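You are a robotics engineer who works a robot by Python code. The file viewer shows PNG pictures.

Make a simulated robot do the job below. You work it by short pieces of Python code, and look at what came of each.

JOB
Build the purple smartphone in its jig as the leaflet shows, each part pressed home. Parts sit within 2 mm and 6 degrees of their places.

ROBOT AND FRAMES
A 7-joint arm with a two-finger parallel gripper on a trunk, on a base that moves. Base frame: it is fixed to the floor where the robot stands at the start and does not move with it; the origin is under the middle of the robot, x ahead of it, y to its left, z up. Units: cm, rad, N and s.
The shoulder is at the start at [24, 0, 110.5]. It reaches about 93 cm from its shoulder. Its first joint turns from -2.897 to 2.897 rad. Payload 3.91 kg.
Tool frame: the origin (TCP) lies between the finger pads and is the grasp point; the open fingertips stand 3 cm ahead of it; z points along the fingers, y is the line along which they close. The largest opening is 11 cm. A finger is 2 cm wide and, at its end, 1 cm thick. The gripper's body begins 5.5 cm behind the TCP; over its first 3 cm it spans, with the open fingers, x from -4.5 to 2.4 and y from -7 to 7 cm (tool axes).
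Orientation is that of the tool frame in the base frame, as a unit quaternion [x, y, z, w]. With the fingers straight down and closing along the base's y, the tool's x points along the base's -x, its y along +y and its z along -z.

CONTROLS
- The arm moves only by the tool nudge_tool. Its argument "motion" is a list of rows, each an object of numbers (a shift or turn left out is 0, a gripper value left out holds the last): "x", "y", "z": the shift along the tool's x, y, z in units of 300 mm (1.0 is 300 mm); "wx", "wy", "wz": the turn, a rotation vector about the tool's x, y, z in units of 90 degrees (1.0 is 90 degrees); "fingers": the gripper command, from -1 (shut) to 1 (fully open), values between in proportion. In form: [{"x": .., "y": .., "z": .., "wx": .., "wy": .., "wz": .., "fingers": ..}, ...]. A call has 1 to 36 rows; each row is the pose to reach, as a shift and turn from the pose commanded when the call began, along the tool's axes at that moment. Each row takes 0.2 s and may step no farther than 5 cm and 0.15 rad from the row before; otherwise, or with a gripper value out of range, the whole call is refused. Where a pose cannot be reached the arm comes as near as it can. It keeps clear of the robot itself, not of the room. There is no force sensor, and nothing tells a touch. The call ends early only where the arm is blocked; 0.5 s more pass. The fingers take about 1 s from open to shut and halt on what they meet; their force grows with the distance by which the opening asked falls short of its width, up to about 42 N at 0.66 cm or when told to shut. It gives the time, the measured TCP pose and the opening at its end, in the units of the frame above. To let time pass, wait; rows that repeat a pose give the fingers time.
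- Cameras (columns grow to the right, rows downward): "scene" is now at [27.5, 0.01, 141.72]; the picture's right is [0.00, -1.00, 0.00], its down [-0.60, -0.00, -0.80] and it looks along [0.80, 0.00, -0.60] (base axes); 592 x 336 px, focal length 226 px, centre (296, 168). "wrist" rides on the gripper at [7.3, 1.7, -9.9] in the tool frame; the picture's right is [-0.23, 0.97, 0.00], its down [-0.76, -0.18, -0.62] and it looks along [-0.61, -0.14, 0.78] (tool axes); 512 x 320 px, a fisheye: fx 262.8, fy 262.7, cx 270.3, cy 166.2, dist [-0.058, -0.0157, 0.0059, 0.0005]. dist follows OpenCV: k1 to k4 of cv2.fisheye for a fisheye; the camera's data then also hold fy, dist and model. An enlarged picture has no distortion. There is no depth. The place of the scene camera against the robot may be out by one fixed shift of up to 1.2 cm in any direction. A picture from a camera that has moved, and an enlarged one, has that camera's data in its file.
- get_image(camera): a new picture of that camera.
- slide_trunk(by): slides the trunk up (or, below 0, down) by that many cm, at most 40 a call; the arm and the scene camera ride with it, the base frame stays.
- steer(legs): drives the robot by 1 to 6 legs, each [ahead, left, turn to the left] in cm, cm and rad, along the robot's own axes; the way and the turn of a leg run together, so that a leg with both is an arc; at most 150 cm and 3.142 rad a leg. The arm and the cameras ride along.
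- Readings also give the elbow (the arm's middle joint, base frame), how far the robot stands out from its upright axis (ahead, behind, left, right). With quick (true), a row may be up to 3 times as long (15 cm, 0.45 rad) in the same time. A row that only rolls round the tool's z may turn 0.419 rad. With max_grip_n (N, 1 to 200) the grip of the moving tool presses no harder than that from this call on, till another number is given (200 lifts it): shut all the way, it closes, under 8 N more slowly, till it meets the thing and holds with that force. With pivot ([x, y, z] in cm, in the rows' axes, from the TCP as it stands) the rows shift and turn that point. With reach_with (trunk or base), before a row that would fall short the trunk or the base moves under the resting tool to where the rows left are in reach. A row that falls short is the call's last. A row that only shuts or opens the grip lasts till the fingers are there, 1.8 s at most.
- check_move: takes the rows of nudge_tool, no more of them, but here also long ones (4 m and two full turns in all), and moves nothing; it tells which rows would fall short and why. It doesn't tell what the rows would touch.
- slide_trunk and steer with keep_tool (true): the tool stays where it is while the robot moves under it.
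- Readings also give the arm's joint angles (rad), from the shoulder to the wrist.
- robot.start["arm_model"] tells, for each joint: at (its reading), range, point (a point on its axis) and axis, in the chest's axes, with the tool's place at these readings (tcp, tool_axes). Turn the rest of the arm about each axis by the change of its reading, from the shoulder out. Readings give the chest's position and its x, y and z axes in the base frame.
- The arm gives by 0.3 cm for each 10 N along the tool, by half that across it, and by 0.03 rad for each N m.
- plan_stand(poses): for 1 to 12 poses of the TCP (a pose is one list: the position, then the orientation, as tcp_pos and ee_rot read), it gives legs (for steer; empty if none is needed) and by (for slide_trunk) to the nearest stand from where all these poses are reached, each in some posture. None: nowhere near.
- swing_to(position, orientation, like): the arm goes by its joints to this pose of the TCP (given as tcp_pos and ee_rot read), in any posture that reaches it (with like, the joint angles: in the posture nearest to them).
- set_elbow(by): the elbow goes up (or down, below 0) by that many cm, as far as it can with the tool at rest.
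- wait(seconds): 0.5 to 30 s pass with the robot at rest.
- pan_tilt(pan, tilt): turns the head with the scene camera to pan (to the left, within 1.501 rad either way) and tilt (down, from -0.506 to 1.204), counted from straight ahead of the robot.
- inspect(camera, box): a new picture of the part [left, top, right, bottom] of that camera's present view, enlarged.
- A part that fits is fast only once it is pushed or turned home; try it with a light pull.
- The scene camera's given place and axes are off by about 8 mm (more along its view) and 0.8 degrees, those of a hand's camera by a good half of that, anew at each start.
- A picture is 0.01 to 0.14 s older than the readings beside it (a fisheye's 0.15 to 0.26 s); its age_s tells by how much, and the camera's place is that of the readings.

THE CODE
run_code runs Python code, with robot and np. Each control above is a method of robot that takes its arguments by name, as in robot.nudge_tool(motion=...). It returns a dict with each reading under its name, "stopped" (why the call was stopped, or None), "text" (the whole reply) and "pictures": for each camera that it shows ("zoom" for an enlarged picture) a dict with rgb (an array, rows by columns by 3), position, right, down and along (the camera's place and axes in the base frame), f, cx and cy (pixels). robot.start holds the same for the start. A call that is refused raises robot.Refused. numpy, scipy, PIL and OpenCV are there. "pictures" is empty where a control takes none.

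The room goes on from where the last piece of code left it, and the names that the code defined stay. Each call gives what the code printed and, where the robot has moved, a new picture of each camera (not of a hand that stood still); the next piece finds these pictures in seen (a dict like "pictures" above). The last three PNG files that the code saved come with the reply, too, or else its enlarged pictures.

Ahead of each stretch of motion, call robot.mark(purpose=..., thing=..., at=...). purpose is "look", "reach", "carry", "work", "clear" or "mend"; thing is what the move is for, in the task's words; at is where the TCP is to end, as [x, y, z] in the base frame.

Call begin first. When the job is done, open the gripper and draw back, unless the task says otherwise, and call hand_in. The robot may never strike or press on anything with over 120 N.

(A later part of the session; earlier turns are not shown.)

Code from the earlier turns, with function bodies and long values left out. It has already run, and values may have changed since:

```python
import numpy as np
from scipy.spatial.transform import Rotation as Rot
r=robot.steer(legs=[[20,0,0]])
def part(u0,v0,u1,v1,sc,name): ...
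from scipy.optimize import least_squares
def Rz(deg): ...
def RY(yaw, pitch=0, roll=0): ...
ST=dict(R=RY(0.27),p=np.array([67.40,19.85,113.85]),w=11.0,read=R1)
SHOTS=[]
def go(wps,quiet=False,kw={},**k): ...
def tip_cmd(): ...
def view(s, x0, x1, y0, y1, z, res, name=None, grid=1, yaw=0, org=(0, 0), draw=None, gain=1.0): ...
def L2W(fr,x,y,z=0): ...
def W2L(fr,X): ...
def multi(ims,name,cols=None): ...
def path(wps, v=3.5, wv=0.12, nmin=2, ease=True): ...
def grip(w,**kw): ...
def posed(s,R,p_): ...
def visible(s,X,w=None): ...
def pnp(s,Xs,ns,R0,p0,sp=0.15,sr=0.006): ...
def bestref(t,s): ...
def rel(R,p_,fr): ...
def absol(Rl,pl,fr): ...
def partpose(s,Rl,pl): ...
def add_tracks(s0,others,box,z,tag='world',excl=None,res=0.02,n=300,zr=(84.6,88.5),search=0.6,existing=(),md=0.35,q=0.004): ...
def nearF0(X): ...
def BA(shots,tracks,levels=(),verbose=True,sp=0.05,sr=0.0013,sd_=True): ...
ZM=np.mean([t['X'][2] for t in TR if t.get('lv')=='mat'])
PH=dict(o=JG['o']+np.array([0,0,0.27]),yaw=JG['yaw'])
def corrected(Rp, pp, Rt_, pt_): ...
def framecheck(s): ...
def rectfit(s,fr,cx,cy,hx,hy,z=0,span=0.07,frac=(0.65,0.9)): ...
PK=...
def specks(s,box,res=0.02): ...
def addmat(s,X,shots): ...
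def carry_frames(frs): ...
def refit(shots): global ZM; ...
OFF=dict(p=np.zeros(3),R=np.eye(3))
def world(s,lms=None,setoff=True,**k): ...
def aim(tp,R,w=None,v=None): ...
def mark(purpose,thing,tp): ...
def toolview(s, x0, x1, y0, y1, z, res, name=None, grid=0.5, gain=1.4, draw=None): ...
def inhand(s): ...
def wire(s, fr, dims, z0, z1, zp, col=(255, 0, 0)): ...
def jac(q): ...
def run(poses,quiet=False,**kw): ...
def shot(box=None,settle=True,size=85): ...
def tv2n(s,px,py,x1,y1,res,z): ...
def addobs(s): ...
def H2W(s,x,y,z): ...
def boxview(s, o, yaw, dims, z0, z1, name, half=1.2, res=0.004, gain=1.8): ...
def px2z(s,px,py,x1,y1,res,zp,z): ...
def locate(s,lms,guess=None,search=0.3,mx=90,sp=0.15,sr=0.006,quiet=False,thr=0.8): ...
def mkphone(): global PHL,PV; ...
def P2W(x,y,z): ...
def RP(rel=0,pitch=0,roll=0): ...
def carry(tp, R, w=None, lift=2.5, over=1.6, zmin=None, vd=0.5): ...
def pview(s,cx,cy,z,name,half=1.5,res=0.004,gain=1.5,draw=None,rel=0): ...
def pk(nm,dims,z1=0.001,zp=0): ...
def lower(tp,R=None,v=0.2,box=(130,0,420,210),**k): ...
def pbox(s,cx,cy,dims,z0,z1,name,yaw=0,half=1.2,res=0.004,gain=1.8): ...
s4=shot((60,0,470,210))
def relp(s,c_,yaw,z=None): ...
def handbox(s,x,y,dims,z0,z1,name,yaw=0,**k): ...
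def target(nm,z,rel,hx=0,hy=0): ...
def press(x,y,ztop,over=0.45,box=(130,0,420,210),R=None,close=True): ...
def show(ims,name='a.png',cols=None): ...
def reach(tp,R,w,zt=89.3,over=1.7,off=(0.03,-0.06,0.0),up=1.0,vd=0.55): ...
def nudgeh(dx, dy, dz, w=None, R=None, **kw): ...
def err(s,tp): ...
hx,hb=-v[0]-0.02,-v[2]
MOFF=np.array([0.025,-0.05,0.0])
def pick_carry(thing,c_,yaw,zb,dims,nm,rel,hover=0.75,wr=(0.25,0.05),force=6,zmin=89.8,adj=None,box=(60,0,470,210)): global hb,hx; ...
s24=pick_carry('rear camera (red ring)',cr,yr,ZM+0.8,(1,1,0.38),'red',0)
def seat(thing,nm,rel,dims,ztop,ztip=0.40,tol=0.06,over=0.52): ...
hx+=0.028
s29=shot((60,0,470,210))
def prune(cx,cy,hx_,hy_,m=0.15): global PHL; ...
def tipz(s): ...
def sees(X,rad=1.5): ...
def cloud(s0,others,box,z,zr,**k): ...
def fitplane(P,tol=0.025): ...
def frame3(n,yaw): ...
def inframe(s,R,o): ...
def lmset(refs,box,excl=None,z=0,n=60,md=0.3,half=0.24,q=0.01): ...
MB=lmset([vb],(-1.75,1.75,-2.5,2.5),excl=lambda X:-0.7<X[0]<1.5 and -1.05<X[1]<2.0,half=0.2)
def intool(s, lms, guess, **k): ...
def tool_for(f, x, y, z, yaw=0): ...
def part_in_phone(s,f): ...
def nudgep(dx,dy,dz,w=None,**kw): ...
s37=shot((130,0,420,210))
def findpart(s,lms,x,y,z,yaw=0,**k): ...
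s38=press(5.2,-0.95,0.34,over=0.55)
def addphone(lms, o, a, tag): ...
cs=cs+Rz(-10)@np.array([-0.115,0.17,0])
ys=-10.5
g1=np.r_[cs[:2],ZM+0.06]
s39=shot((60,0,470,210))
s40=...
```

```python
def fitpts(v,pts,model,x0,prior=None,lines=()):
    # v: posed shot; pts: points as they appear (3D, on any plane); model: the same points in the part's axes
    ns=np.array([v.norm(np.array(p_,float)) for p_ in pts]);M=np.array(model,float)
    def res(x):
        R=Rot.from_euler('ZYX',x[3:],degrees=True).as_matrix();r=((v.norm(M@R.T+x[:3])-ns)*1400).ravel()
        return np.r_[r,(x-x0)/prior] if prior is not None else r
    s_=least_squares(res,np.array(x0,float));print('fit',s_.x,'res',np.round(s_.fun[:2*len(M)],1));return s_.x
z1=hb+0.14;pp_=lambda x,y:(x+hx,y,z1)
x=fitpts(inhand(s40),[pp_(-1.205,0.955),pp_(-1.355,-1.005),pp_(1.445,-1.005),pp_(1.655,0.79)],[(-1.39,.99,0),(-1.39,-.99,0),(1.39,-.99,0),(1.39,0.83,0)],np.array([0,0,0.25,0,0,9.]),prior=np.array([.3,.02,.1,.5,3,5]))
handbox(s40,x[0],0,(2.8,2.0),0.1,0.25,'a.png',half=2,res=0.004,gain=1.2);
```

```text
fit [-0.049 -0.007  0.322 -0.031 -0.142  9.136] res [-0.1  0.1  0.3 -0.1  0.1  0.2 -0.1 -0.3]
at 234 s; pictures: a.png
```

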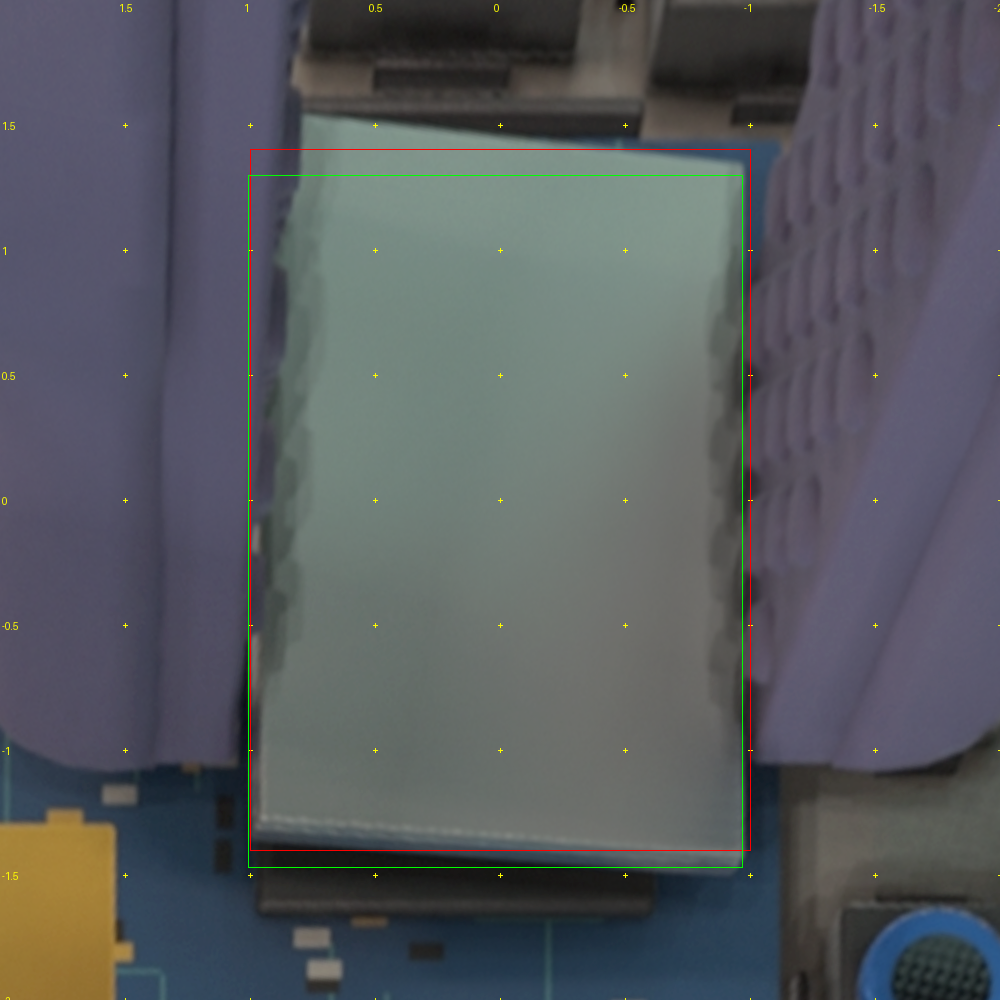

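```python
hx=-0.049;OFF['p']=0.6*OFF['p']+0.4*MOFF
tg=target('chip',0.44,90,hx,0.01);s41=lower(tg,v=0.18);e=err(s41,tg);print(e)
if np.abs(e[:2]).max()<0.09:
    nudgep(-e[0]*0.7,-e[1]*0.7,min(0,-e[2]),2.5)
    mark('work','shield can (press home)',P2W(*PK['chip'],0.5))
    go([(tip_cmd()+[0,0,0.6],ST['R'],None,0.35)],quiet=True)
    s42=shot((130,0,420,210));world(s42,quiet=True,setoff=False)
    pbox(s42,*PK['chip'],(2.8,2.0),0.283,0.42,'a.png',yaw=90,half=2,res=0.005,gain=1.2)
```

```text
shot 89 tip [90.309 -2.516 87.877] in phone [ 5.453 -0.507  0.483] tip-cmd [ 0.115 -0.039  0.056] [0.25  0.049 0.011] w 1.97
[0.053 0.039 0.043]
shot 90 tip [90.258 -2.556 88.338] in phone [ 5.411 -0.556  0.944] tip-cmd [ 0.106 -0.059 -0.041] [0.23  0.048 0.006] w 2.53
at 238 s; pictures: scene, wrist, a.png
```

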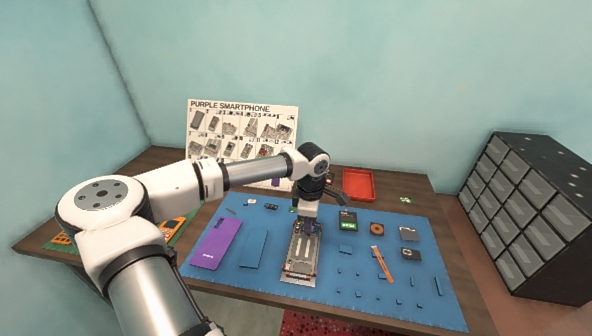

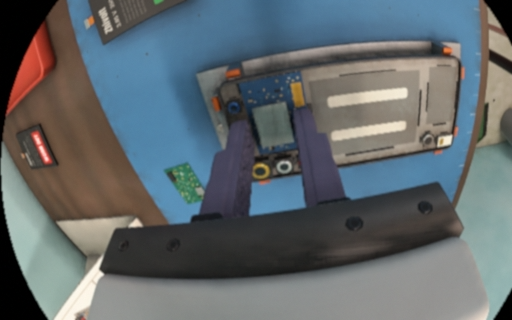

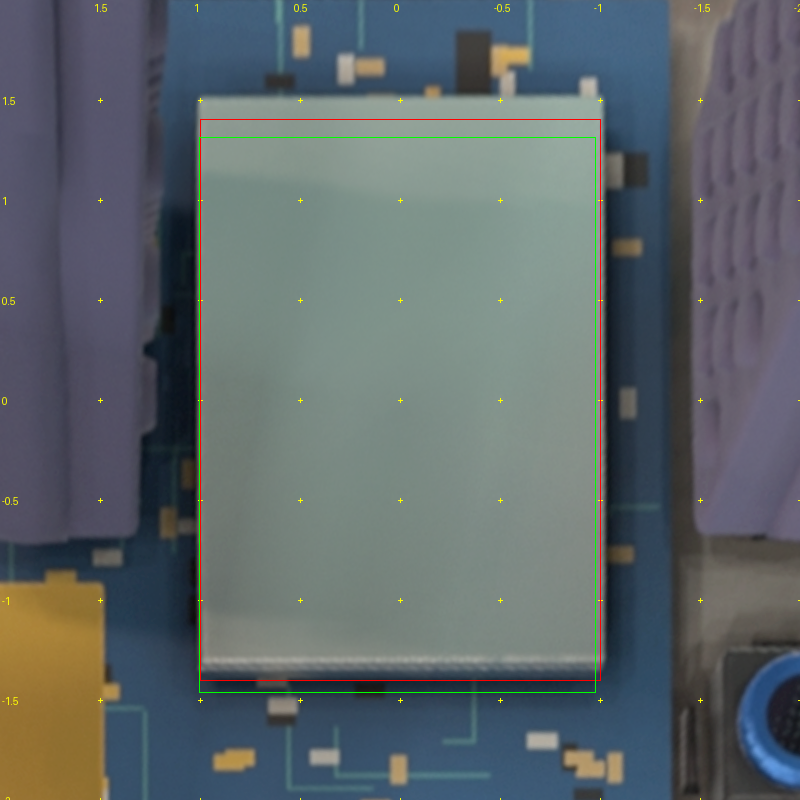

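```python
OFF['p']=np.array([0.06,-0.05,0.0])
s43=press(*PK['chip'],0.40,over=0.55)
pbox(s43,*PK['chip'],(2.8,2.0),0.283,0.42,'t0.png',yaw=90,half=2,res=0.007,gain=1.2)
cb=np.array([100.2,1.2,0]);print(sees(np.r_[cb[:2],ZM],2))
boxview(s29,cb,-4,(2.6,4.4),ZM,ZM+0.1,'t1.png',half=(2,2.6),res=0.007,gain=1.3);boxview(s37,cb,-4,(2.6,4.4),ZM,ZM+0.1,'t2.png',half=(2,2.6),res=0.007,gain=1.3)
show(['t0.png','t1.png','t2.png'],cols=2)
```

```text
shot 91 tip [90.26  -2.592 87.917] in phone [ 5.42  -0.59   0.522] tip-cmd [ 0.09  -0.051  0.572] [ 0.216 -0.004  0.069] w 0.0
[(30, 5, 20.8, [0.17, 0.74, -0.65]), (31, 5, 20.8, [0.17, 0.74, -0.65]), (35, 4, 22.4, [0.5, 0.49, -0.72]), (38, 5, 28.9, [0.79, 0.2, -0.57]), (61, 5, 20.6, [0.43, -0.61, -0.66]), (62, 5, 20.6, [0.43, -0.61, -0.66]), (85, 4, 23.6, [0.55, 0.47, -0.69]), (91, 4, 23.4, [0.55, 0.47, -0.69])]
at 241 s; pictures: scene, wrist, a.png
```

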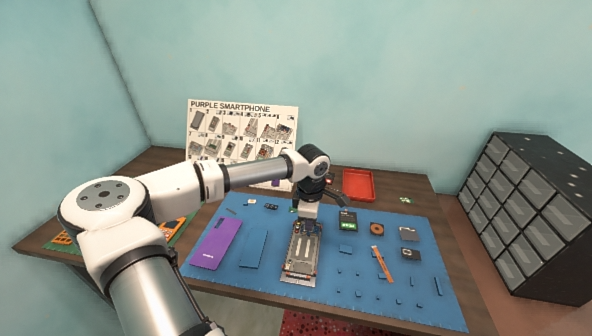

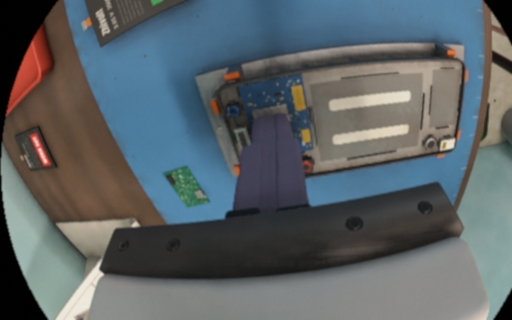

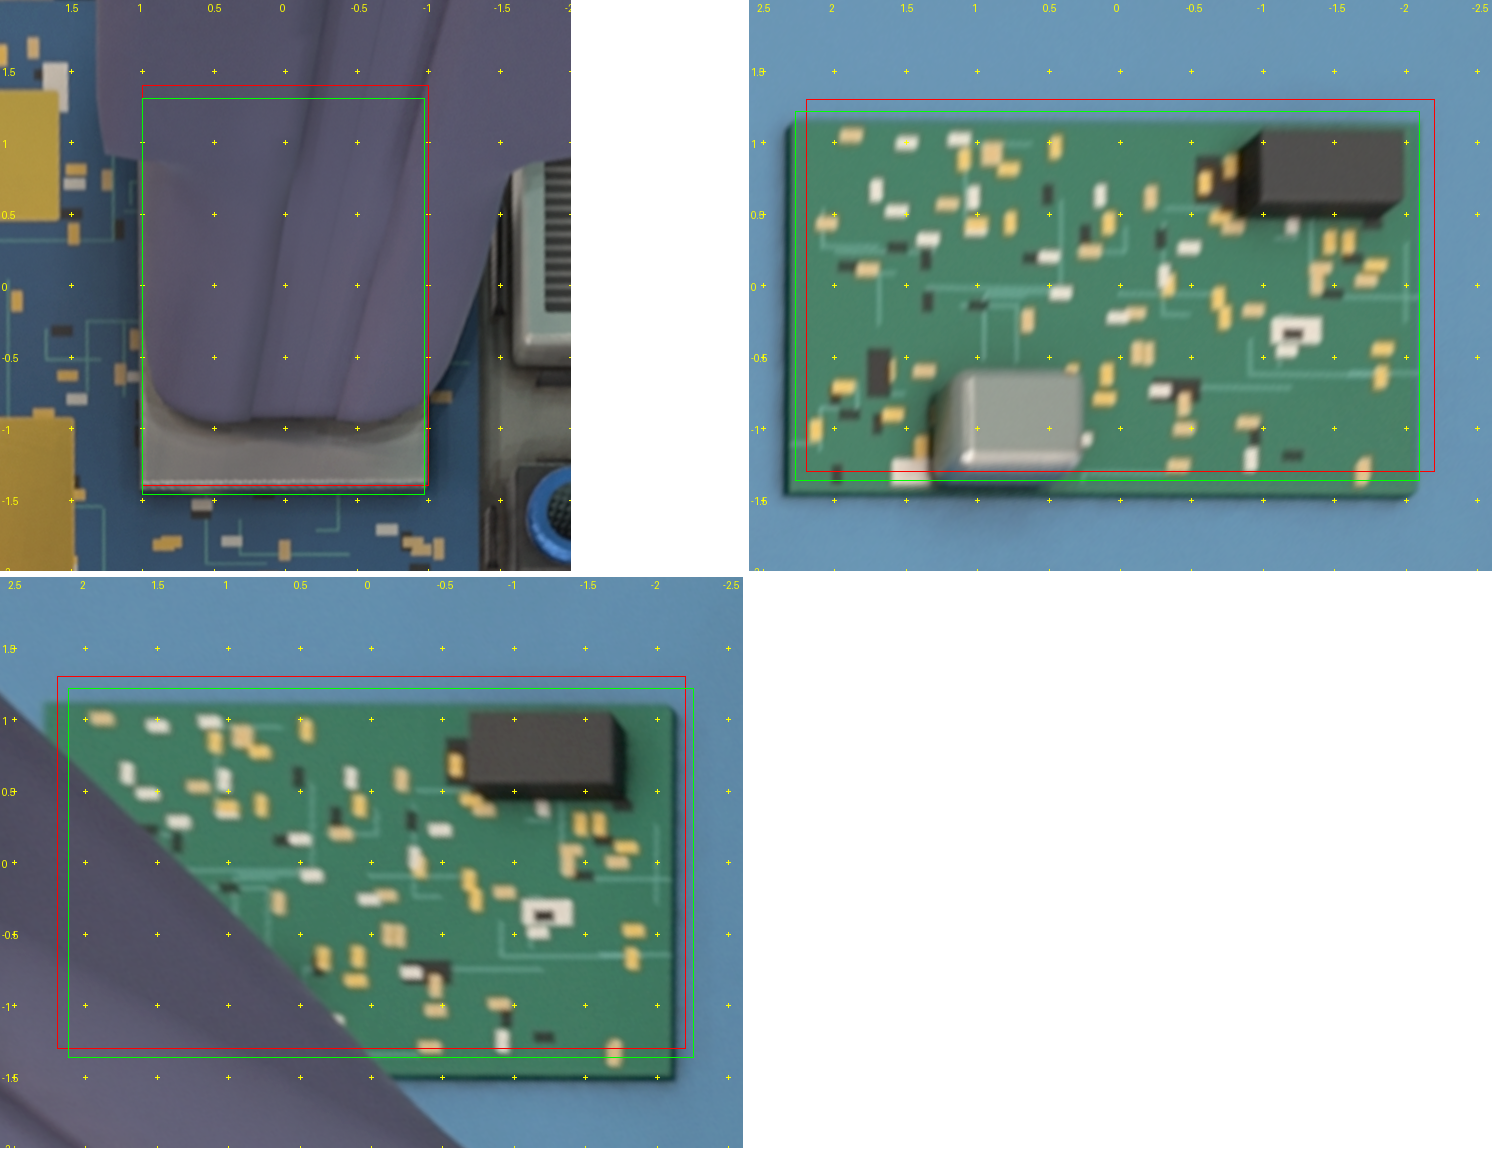

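```python
prune(*PK['chip'],1.0,1.4,0.25)
cb=cb+Rz(-4)@np.array([-0.165,0.1,0]);yb=-4.2
g1=np.r_[(cb+Rz(yb)@np.array([0,0.3,0]))[:2],ZM+0.1]
mark('reach','green board',g1)
go(reach(g1,RY(yb+90),3.3,zt=89.2,over=2.6,off=(0.05,-0.04,0.02),vd=0.6))
s44=shot((60,0,470,210));world(s44);v=relp(s44,cb,yb)
boxview(s44,cb,yb,(2.6,4.4),ZM,ZM+0.1,'a.png',half=(2,2.8),res=0.005,gain=1.3);
```

```text
t 243.7 cmd [100.014   1.65   88.2  ] [85.8  0.  -0. ] | read-cmd [ 0.026 -0.03  -0.03 ] [-0.096  0.162  0.006] w 3.31 q [-0.789, 1.691, 1.74, 1.562, 1.443, 1.403, 0.899] stopped None
locate: n 37 of 42 inl 35 med 0.20 sd deg [0.061 0.061 0.037] cm [0.006 0.006 0.013] | shift [ 0.046 -0.077 -0.024] [ 0.061 -0.02  -0.065]
shot 92 tip [100.034   1.522  85.181] in phone [14.258  5.27  -2.214] tip-cmd [ 0.019 -0.128 -0.019] [-0.087  0.205 -0.123] w 3.31
tip rel part [-0.024  0.21   0.061] ypr [89.913  0.205 -0.123]
at 244 s; pictures: scene, wrist, a.png
```

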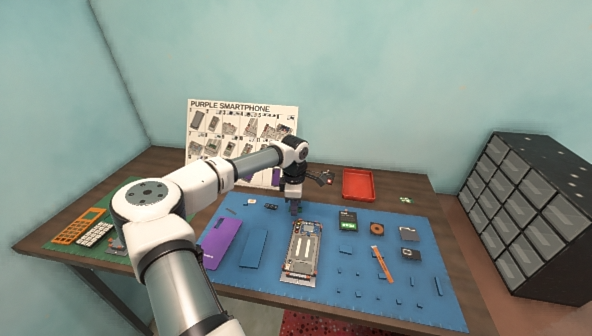

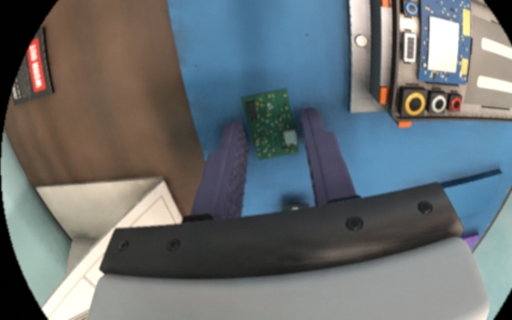

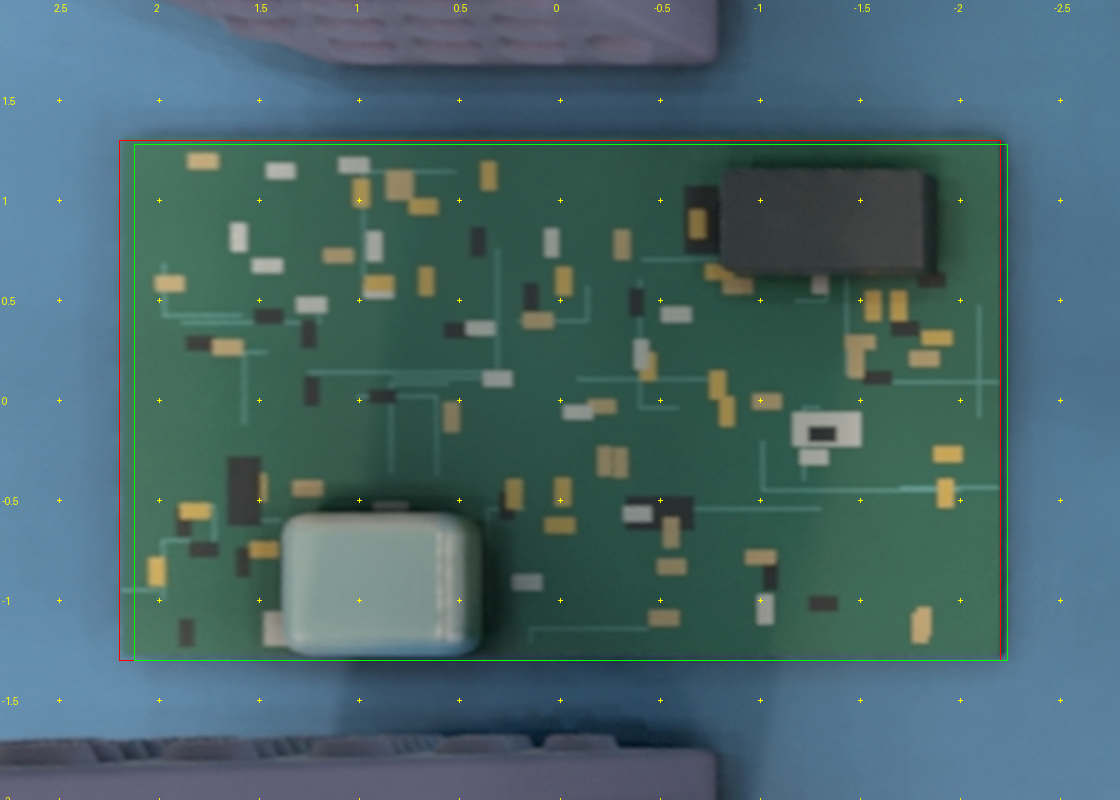

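```python
osb=np.r_[cb[:2],ZM+0.1];vb=inframe(s44,Rz(yb),osb)
SB=lmset([vb],(-1.3,1.3,-2.2,2.2),excl=lambda X:(X[0]<-0.35 and 0.15<X[1]<1.6) or (X[0]>0.4 and X[1]<-0.55),half=0.2,md=0.25);print(len(SB))
grip(0,max_grip_n=6)
s45=shot((200,40,340,190));f=intool(s45,SB,vb.fix,sr=0.1,search=0.35);print(s45.read['width'])
toolview(s45,-2.8,2.8,-2,2,0.05,0.006,'a.png');
```

```text
47
t 245.4 cmd [100.014   1.65   88.2  ] [85.8  0.  -0. ] | read-cmd [ 0.026 -0.03  -0.03 ] [-0.096  0.162  0.006] w 2.58 q [-0.789, 1.693, 1.74, 1.562, 1.443, 1.403, 0.899] stopped None
locate: n 39 of 40 inl 39 med 0.10 sd deg [0.24  0.278 0.052] cm [0.004 0.015 0.027] | shift [ 0.045  0.016 -0.05 ] [ 0.262 -0.053  0.814]
tip in part [ 0.021  0.226 -0.088] [90.175  0.152  0.692]
2.58
at 246 s; pictures: scene, wrist, a.png
```

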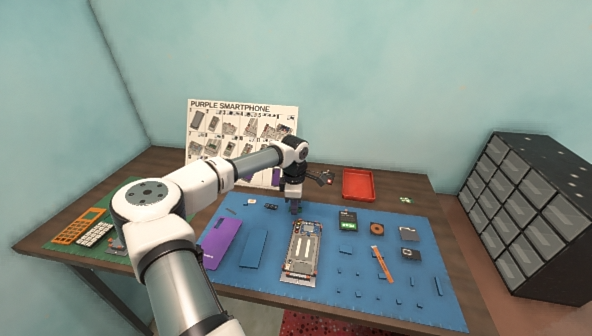

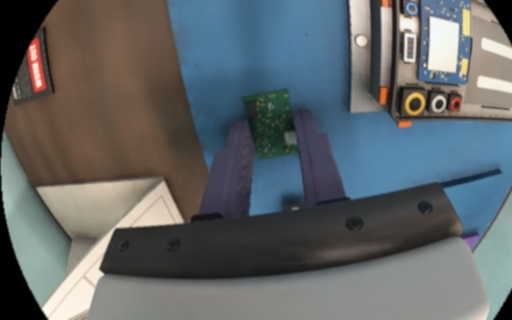

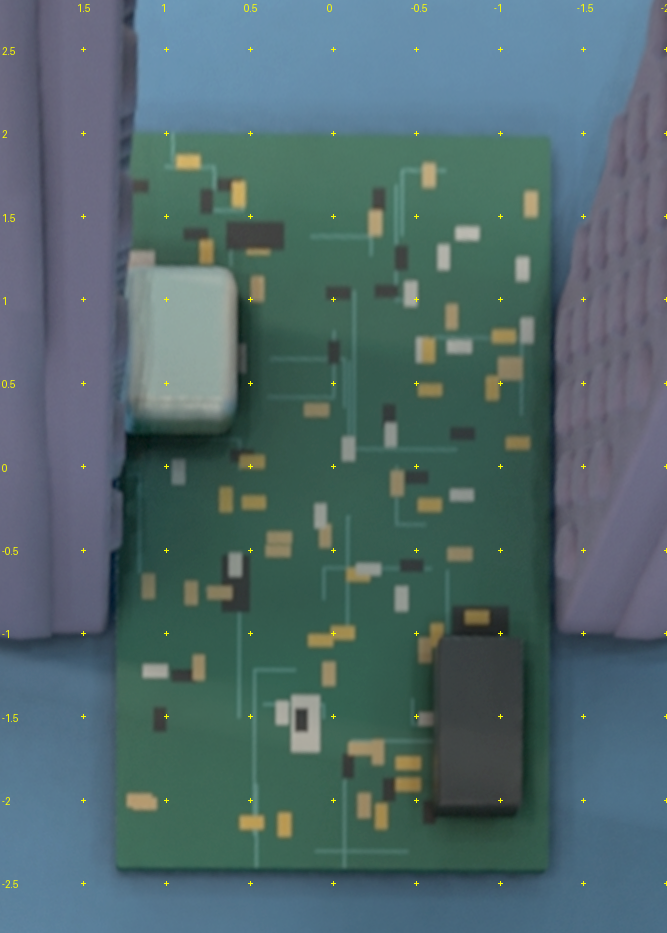

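```python
tg,Rg_=tool_for(f,*PK['sub'],1.05)
OFF.update(p=np.array([0.04,-0.04,0]),R=np.eye(3))
mark('carry','green board',tg-[0,0,0.55])
wp=carry(tg,Rg_,zmin=90.0,over=1.3);wp[0]=(tip_cmd()+[0,0,4.0],ST['R'],None,1.3)
go(wp)
s46=shot((60,0,470,210));world(s46);f=intool(s46,SB,f,quiet=True);o,a_=part_in_phone(s46,f)
pview(s46,-6.6,-0.8,0.0,'a.png',half=(2.3,3.5),res=0.007,draw=lambda v:wire(v,dict(o=np.r_[PK['sub'],0],yaw=0),(2.6,4.4),0,1.05,0));
```

```text
t 248.8 cmd [78.36  -0.282 91.356] [79.453  0.152  0.692] | read-cmd [ 0.09  -0.008  0.074] [ 0.246 -0.123 -0.12 ] w 2.58 q [-1.155, 1.815, 1.63, 2.351, 1.443, 1.351, 0.581] stopped None
locate: n 53 of 57 inl 53 med 0.32 sd deg [0.046 0.035 0.017] cm [0.004 0.003 0.005] | shift [ 0.051  0.006 -0.122] [-0.01  -0.011 -0.082]
shot 94 tip [78.5   -0.387 88.379] in phone [-6.545 -0.612  0.984] tip-cmd [ 0.106 -0.09   0.022] [ 0.175 -0.172 -0.129] w 2.58
tip in part [ 0.017  0.213 -0.061] [90.162  0.283  0.597]
part in phone [-6.562 -0.825  1.044] ypr [0.187 0.035 0.303]
at 249 s; pictures: scene, wrist, a.png
```

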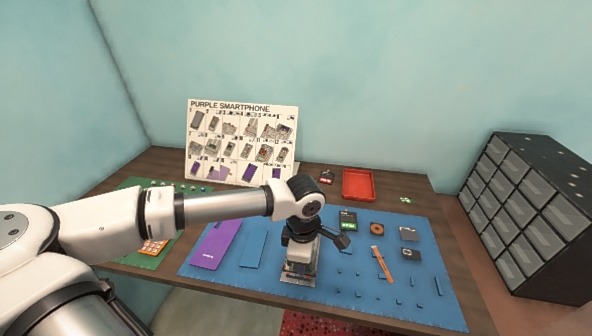

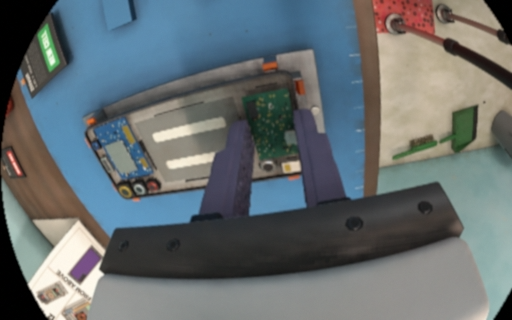

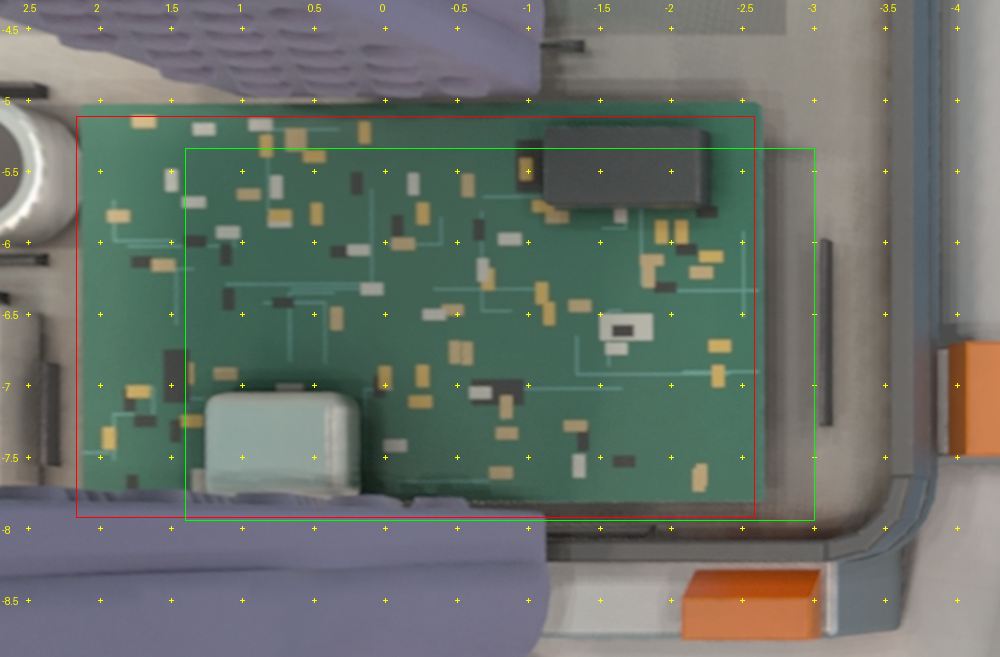

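```python
OFF['p']=np.array([0.08,-0.07,0.01])
tg,Rg_=tool_for(f,*PK['sub'],0.48)
go([(tg-OFF['p'],ST['R'],None,0.18)],quiet=True)
s47=shot((130,0,420,210));world(s47,quiet=True);f=intool(s47,SB,f,quiet=True);o,a_=part_in_phone(s47,f);e=o[:2]-PK['sub']
if np.abs(e).max()<0.09:
    if np.abs(e).max()>0.035: nudgep(-e[0]*0.7,-e[1]*0.7,0,3.1)
    else: grip(3.1,quiet=True)
    mark('work','green board (press home)',P2W(-6.97,-1.52,0.2))
    go([(tip_cmd()+[0,0,0.55],ST['R'],None,0.35)],quiet=True)
    s48=shot((130,0,420,210));world(s48,quiet=True,setoff=False);findpart(s48,SB,*PK['sub'],0.25)
    pview(s48,-6.6,-0.8,0.1,'a.png',half=(2.3,3.5),res=0.007,draw=lambda v:wire(v,dict(o=np.r_[PK['sub'],0],yaw=0),(2.6,4.4),0.1,0.1,0.1));
```

```text
shot 95 tip [78.43  -0.402 87.842] in phone [-6.611 -0.639  0.447] tip-cmd [ 0.082 -0.124  0.038] [ 0.161 -0.113 -0.116] w 2.58
tip in part [ 0.019  0.219 -0.072] [90.11   0.33   0.761]
part in phone [-6.629 -0.859  0.518] ypr [0.226 0.186 0.29 ]
shot 96 tip [78.412 -0.312 88.387] in phone [-6.645 -0.554  0.992] tip-cmd [ 0.064 -0.076  0.033] [ 0.176 -0.188 -0.18 ] w 3.09
locate: n 45 of 46 inl 45 med 0.13 sd deg [0.229 0.24  0.052] cm [0.004 0.011 0.026] | shift [ 0.005  0.002 -0.008] [-0.188  0.139  0.274]
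part in phone [-6.648 -0.8    0.258] ypr [0.188 0.274 0.138]
at 253 s; pictures: scene, wrist, a.png
```

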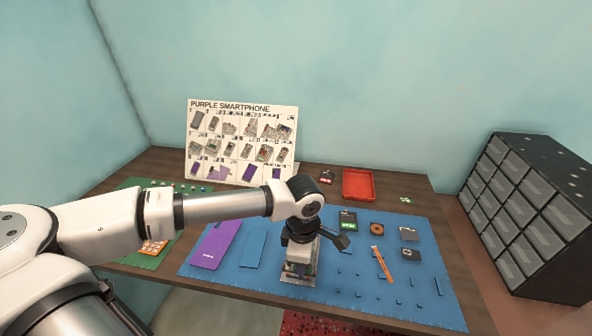

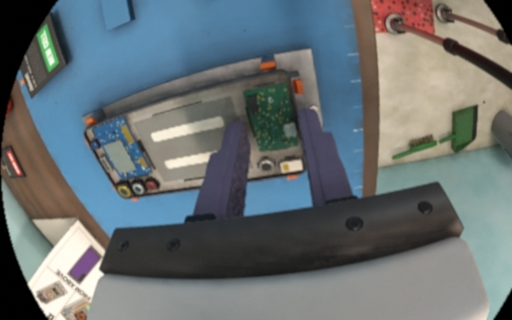

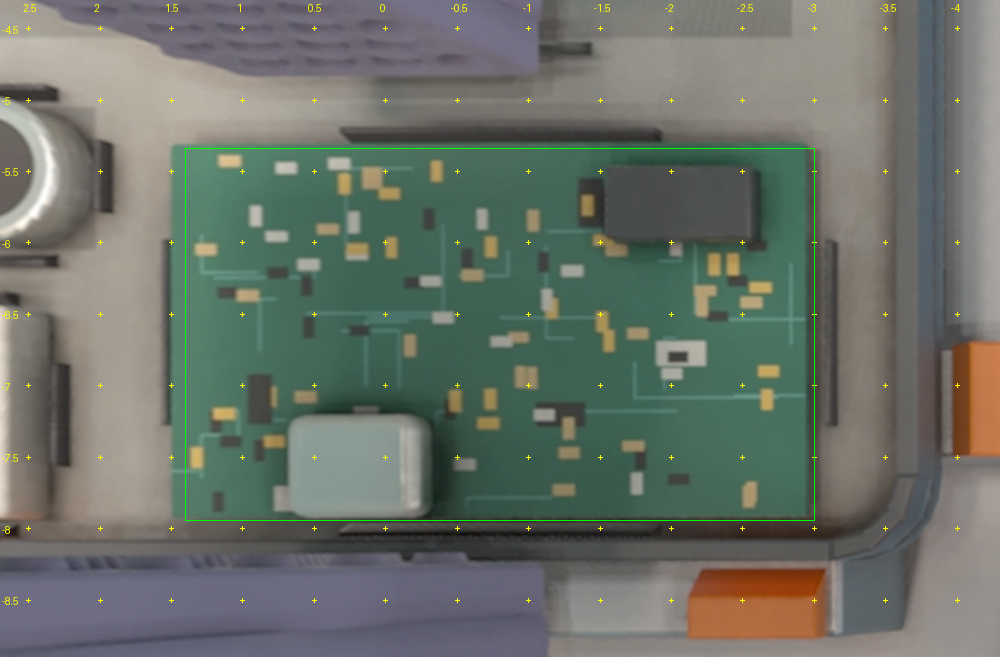

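```python
import inspect as _insp
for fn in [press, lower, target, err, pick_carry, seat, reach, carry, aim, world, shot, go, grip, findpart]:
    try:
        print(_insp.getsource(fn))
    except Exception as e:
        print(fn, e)
print(OFF, MOFF, PK)
```

```text
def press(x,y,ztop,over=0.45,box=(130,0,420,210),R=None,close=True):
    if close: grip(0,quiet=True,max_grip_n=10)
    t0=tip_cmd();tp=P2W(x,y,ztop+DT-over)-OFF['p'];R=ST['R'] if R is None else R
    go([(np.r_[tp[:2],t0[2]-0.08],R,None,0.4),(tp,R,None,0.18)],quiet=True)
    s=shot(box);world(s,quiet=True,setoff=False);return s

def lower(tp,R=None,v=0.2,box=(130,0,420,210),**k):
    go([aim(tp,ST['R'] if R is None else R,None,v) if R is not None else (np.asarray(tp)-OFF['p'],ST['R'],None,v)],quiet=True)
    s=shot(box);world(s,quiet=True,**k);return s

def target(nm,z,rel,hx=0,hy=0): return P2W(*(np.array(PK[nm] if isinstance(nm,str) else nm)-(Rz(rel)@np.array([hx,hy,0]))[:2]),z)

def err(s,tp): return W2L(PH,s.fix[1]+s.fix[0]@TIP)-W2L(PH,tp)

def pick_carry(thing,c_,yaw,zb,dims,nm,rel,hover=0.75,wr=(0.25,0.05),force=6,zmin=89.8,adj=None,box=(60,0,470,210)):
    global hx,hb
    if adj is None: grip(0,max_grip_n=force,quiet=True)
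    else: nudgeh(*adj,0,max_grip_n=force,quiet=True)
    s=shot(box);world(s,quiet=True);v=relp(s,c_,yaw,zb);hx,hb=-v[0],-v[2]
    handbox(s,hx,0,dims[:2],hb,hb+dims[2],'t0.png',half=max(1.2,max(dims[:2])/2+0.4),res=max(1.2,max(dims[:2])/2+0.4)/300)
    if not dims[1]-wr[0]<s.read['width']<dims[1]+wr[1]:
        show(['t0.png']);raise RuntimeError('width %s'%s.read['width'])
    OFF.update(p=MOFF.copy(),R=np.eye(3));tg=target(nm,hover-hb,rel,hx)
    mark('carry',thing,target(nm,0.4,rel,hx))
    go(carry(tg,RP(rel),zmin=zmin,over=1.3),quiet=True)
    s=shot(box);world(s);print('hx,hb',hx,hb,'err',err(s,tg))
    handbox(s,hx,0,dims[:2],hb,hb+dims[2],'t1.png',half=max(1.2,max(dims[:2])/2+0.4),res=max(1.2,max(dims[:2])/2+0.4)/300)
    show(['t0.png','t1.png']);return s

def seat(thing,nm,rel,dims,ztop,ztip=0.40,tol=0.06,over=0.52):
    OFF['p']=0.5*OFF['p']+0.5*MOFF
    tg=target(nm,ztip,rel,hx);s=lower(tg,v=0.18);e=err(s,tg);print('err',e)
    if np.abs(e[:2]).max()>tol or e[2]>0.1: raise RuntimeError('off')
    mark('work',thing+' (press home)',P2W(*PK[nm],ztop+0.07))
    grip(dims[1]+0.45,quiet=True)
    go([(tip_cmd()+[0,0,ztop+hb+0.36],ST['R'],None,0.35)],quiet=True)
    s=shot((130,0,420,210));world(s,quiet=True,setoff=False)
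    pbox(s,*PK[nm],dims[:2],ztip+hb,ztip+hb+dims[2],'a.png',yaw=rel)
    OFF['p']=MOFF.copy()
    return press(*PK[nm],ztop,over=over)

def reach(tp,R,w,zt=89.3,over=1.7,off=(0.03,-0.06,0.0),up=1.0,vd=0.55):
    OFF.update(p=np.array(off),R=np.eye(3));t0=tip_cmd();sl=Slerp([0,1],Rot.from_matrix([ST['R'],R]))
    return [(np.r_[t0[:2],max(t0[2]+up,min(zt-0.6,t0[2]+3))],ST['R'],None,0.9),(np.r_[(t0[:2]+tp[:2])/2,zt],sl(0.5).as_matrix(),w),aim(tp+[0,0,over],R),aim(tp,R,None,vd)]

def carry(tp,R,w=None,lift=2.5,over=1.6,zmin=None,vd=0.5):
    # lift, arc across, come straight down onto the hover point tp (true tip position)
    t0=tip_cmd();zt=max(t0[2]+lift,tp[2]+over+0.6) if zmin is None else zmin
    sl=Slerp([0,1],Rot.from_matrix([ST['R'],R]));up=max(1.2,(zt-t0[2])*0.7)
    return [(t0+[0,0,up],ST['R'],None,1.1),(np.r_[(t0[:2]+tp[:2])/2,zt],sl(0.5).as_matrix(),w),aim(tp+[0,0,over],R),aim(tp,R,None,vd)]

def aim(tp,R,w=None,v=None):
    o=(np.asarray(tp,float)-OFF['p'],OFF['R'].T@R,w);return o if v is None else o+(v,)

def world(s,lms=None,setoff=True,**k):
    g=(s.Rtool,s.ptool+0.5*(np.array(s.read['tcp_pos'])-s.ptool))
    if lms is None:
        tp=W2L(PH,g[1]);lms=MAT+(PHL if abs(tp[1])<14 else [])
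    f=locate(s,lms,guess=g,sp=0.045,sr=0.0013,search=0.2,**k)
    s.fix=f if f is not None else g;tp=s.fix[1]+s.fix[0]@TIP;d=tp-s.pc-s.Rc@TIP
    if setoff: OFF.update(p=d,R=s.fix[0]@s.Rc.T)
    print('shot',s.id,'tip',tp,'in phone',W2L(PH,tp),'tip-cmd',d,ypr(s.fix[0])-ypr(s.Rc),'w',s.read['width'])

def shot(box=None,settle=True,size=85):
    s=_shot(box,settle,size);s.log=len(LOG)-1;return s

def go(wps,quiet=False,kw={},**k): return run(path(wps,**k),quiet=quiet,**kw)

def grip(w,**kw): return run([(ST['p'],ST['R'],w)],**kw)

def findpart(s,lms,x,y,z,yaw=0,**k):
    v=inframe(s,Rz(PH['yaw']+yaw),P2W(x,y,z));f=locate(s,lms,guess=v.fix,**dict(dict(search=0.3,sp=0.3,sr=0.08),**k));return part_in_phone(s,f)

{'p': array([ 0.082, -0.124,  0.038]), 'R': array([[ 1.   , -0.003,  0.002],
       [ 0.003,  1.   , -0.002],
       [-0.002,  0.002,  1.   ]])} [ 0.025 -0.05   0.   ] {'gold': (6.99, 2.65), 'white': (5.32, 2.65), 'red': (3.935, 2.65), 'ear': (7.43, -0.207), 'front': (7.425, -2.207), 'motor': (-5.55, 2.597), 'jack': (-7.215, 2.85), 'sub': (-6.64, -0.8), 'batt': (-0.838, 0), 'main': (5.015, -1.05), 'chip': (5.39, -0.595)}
at 253 s; pictures: none, as the robot has not moved
```

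```python
OFF['p']=np.array([0.07,-0.08,0.02])
s=press(-6.97,-1.52,0.08,over=0.55)
r=findpart(s,SB,*PK['sub'],0.1);print(r)
pbox(s,*PK['sub'],(2.6,4.6),0,0.1,'a.png')
show(['a.png'])
```

```text
shot 97 tip [77.901 -1.215 87.535] in phone [-6.979 -1.537  0.14 ] tip-cmd [ 0.058 -0.095  0.53 ] [ 0.156 -0.116 -0.041] w 0.0
locate: too few 0 1
Traceback (most recent call last):
  File "code107", line 3, in <module>
    r=findpart(s,SB,*PK['sub'],0.1);print(r)
  File "code95", line 10, in findpart
    v=inframe(s,Rz(PH['yaw']+yaw),P2W(x,y,z));f=locate(s,lms,guess=v.fix,**dict(dict(search=0.3,sp=0.3,sr=0.08),**k));return part_in_phone(s,f)
                                                                                                                             ~~~~~~~~~~~~~^^^^^
  File "code93", line 10, in part_in_phone
    Rp,pp=partpose(s,*f);o=W2L(PH,pp);a=Rot.from_matrix(Rz(-PH['yaw'])@Rp).as_euler('ZYX',degrees=True);print('part in phone',o,'ypr',a);return o,a
          ~~~~~~~~^^^^^^
TypeError: Value after * must be an iterable, not NoneType
at 258 s; pictures: scene, wrist, 1804_zoom.png, 1805_zoom.png, 1806_zoom.png
```

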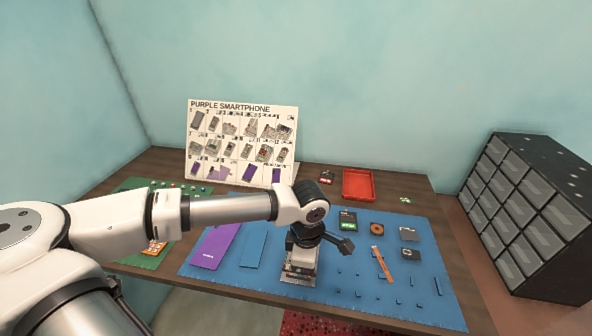

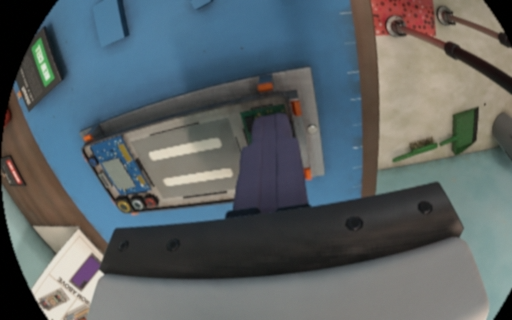

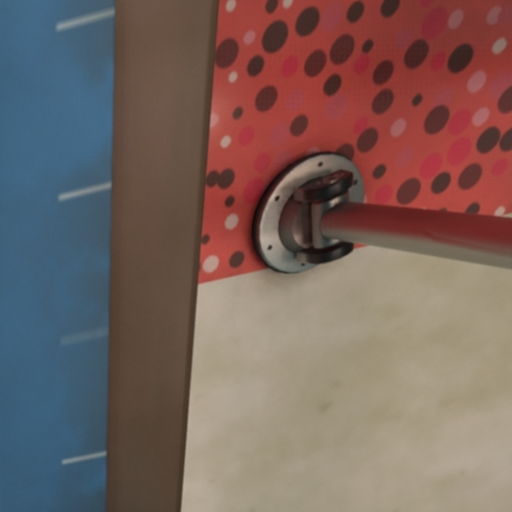

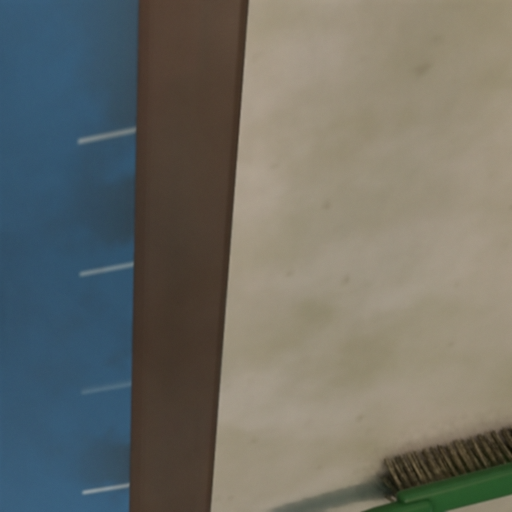

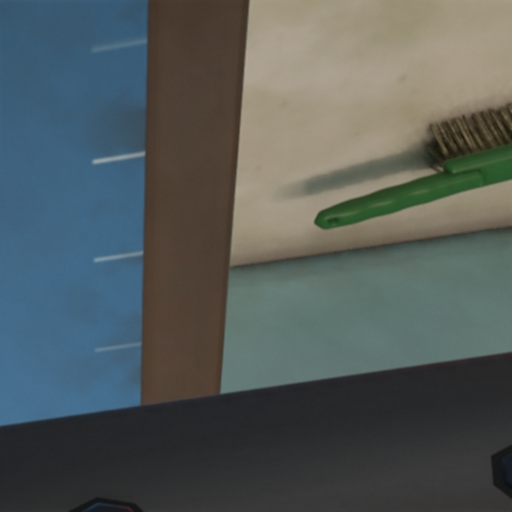

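```python
part(225,132,262,168,26,'a.png');part(256,136,300,170,24,'b.png')
```

```text
at 258 s; pictures: a.png, b.png
```

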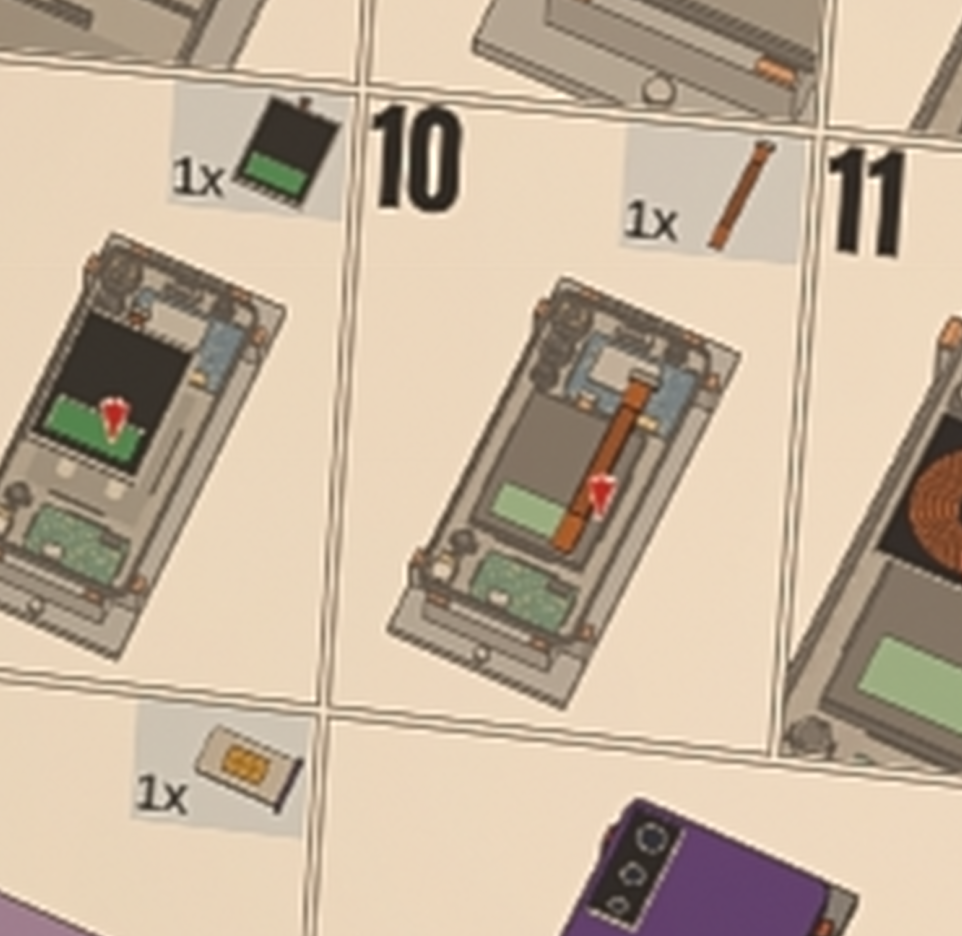

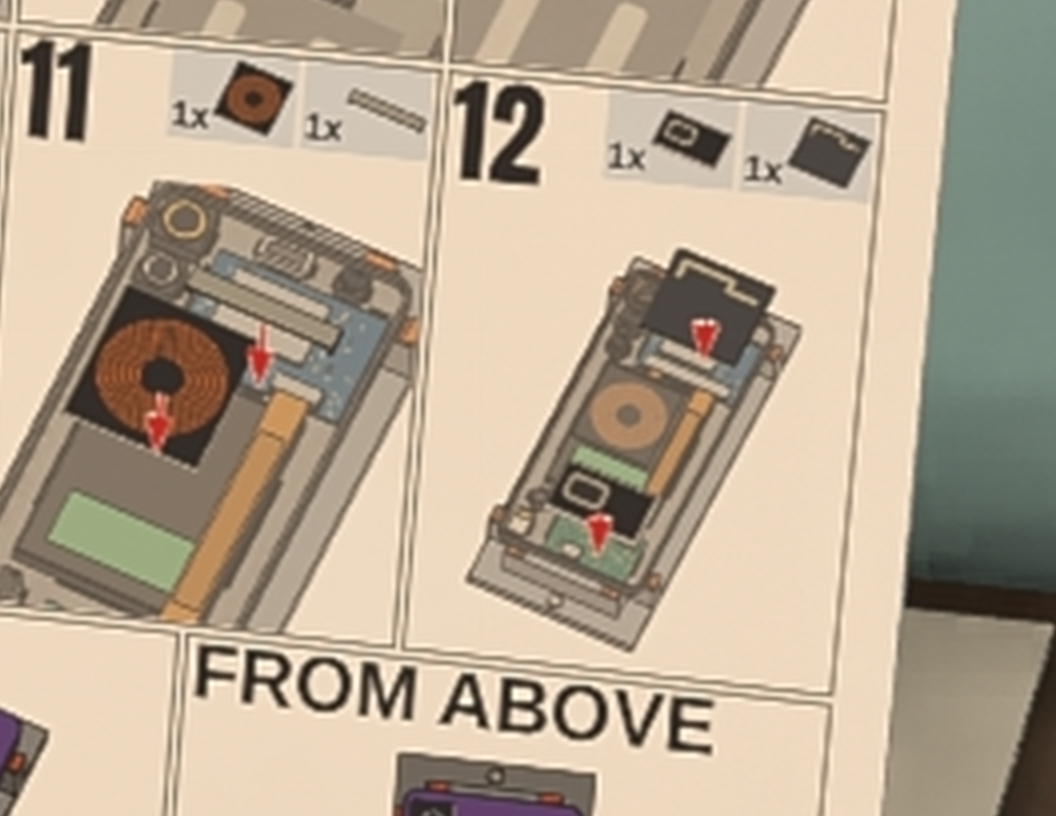

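```python
part(186,157,245,188,22,'a.png');part(238,160,298,192,22,'b.png')
s4=SHOTS[30];print(s4.id,s39.id)
view(s39,89,102,-21,-10,ZM+1.2,0.015,'c.png',gain=1.5)
```

```text
30 86
at 258 s; pictures: a.png, b.png, c.png
```

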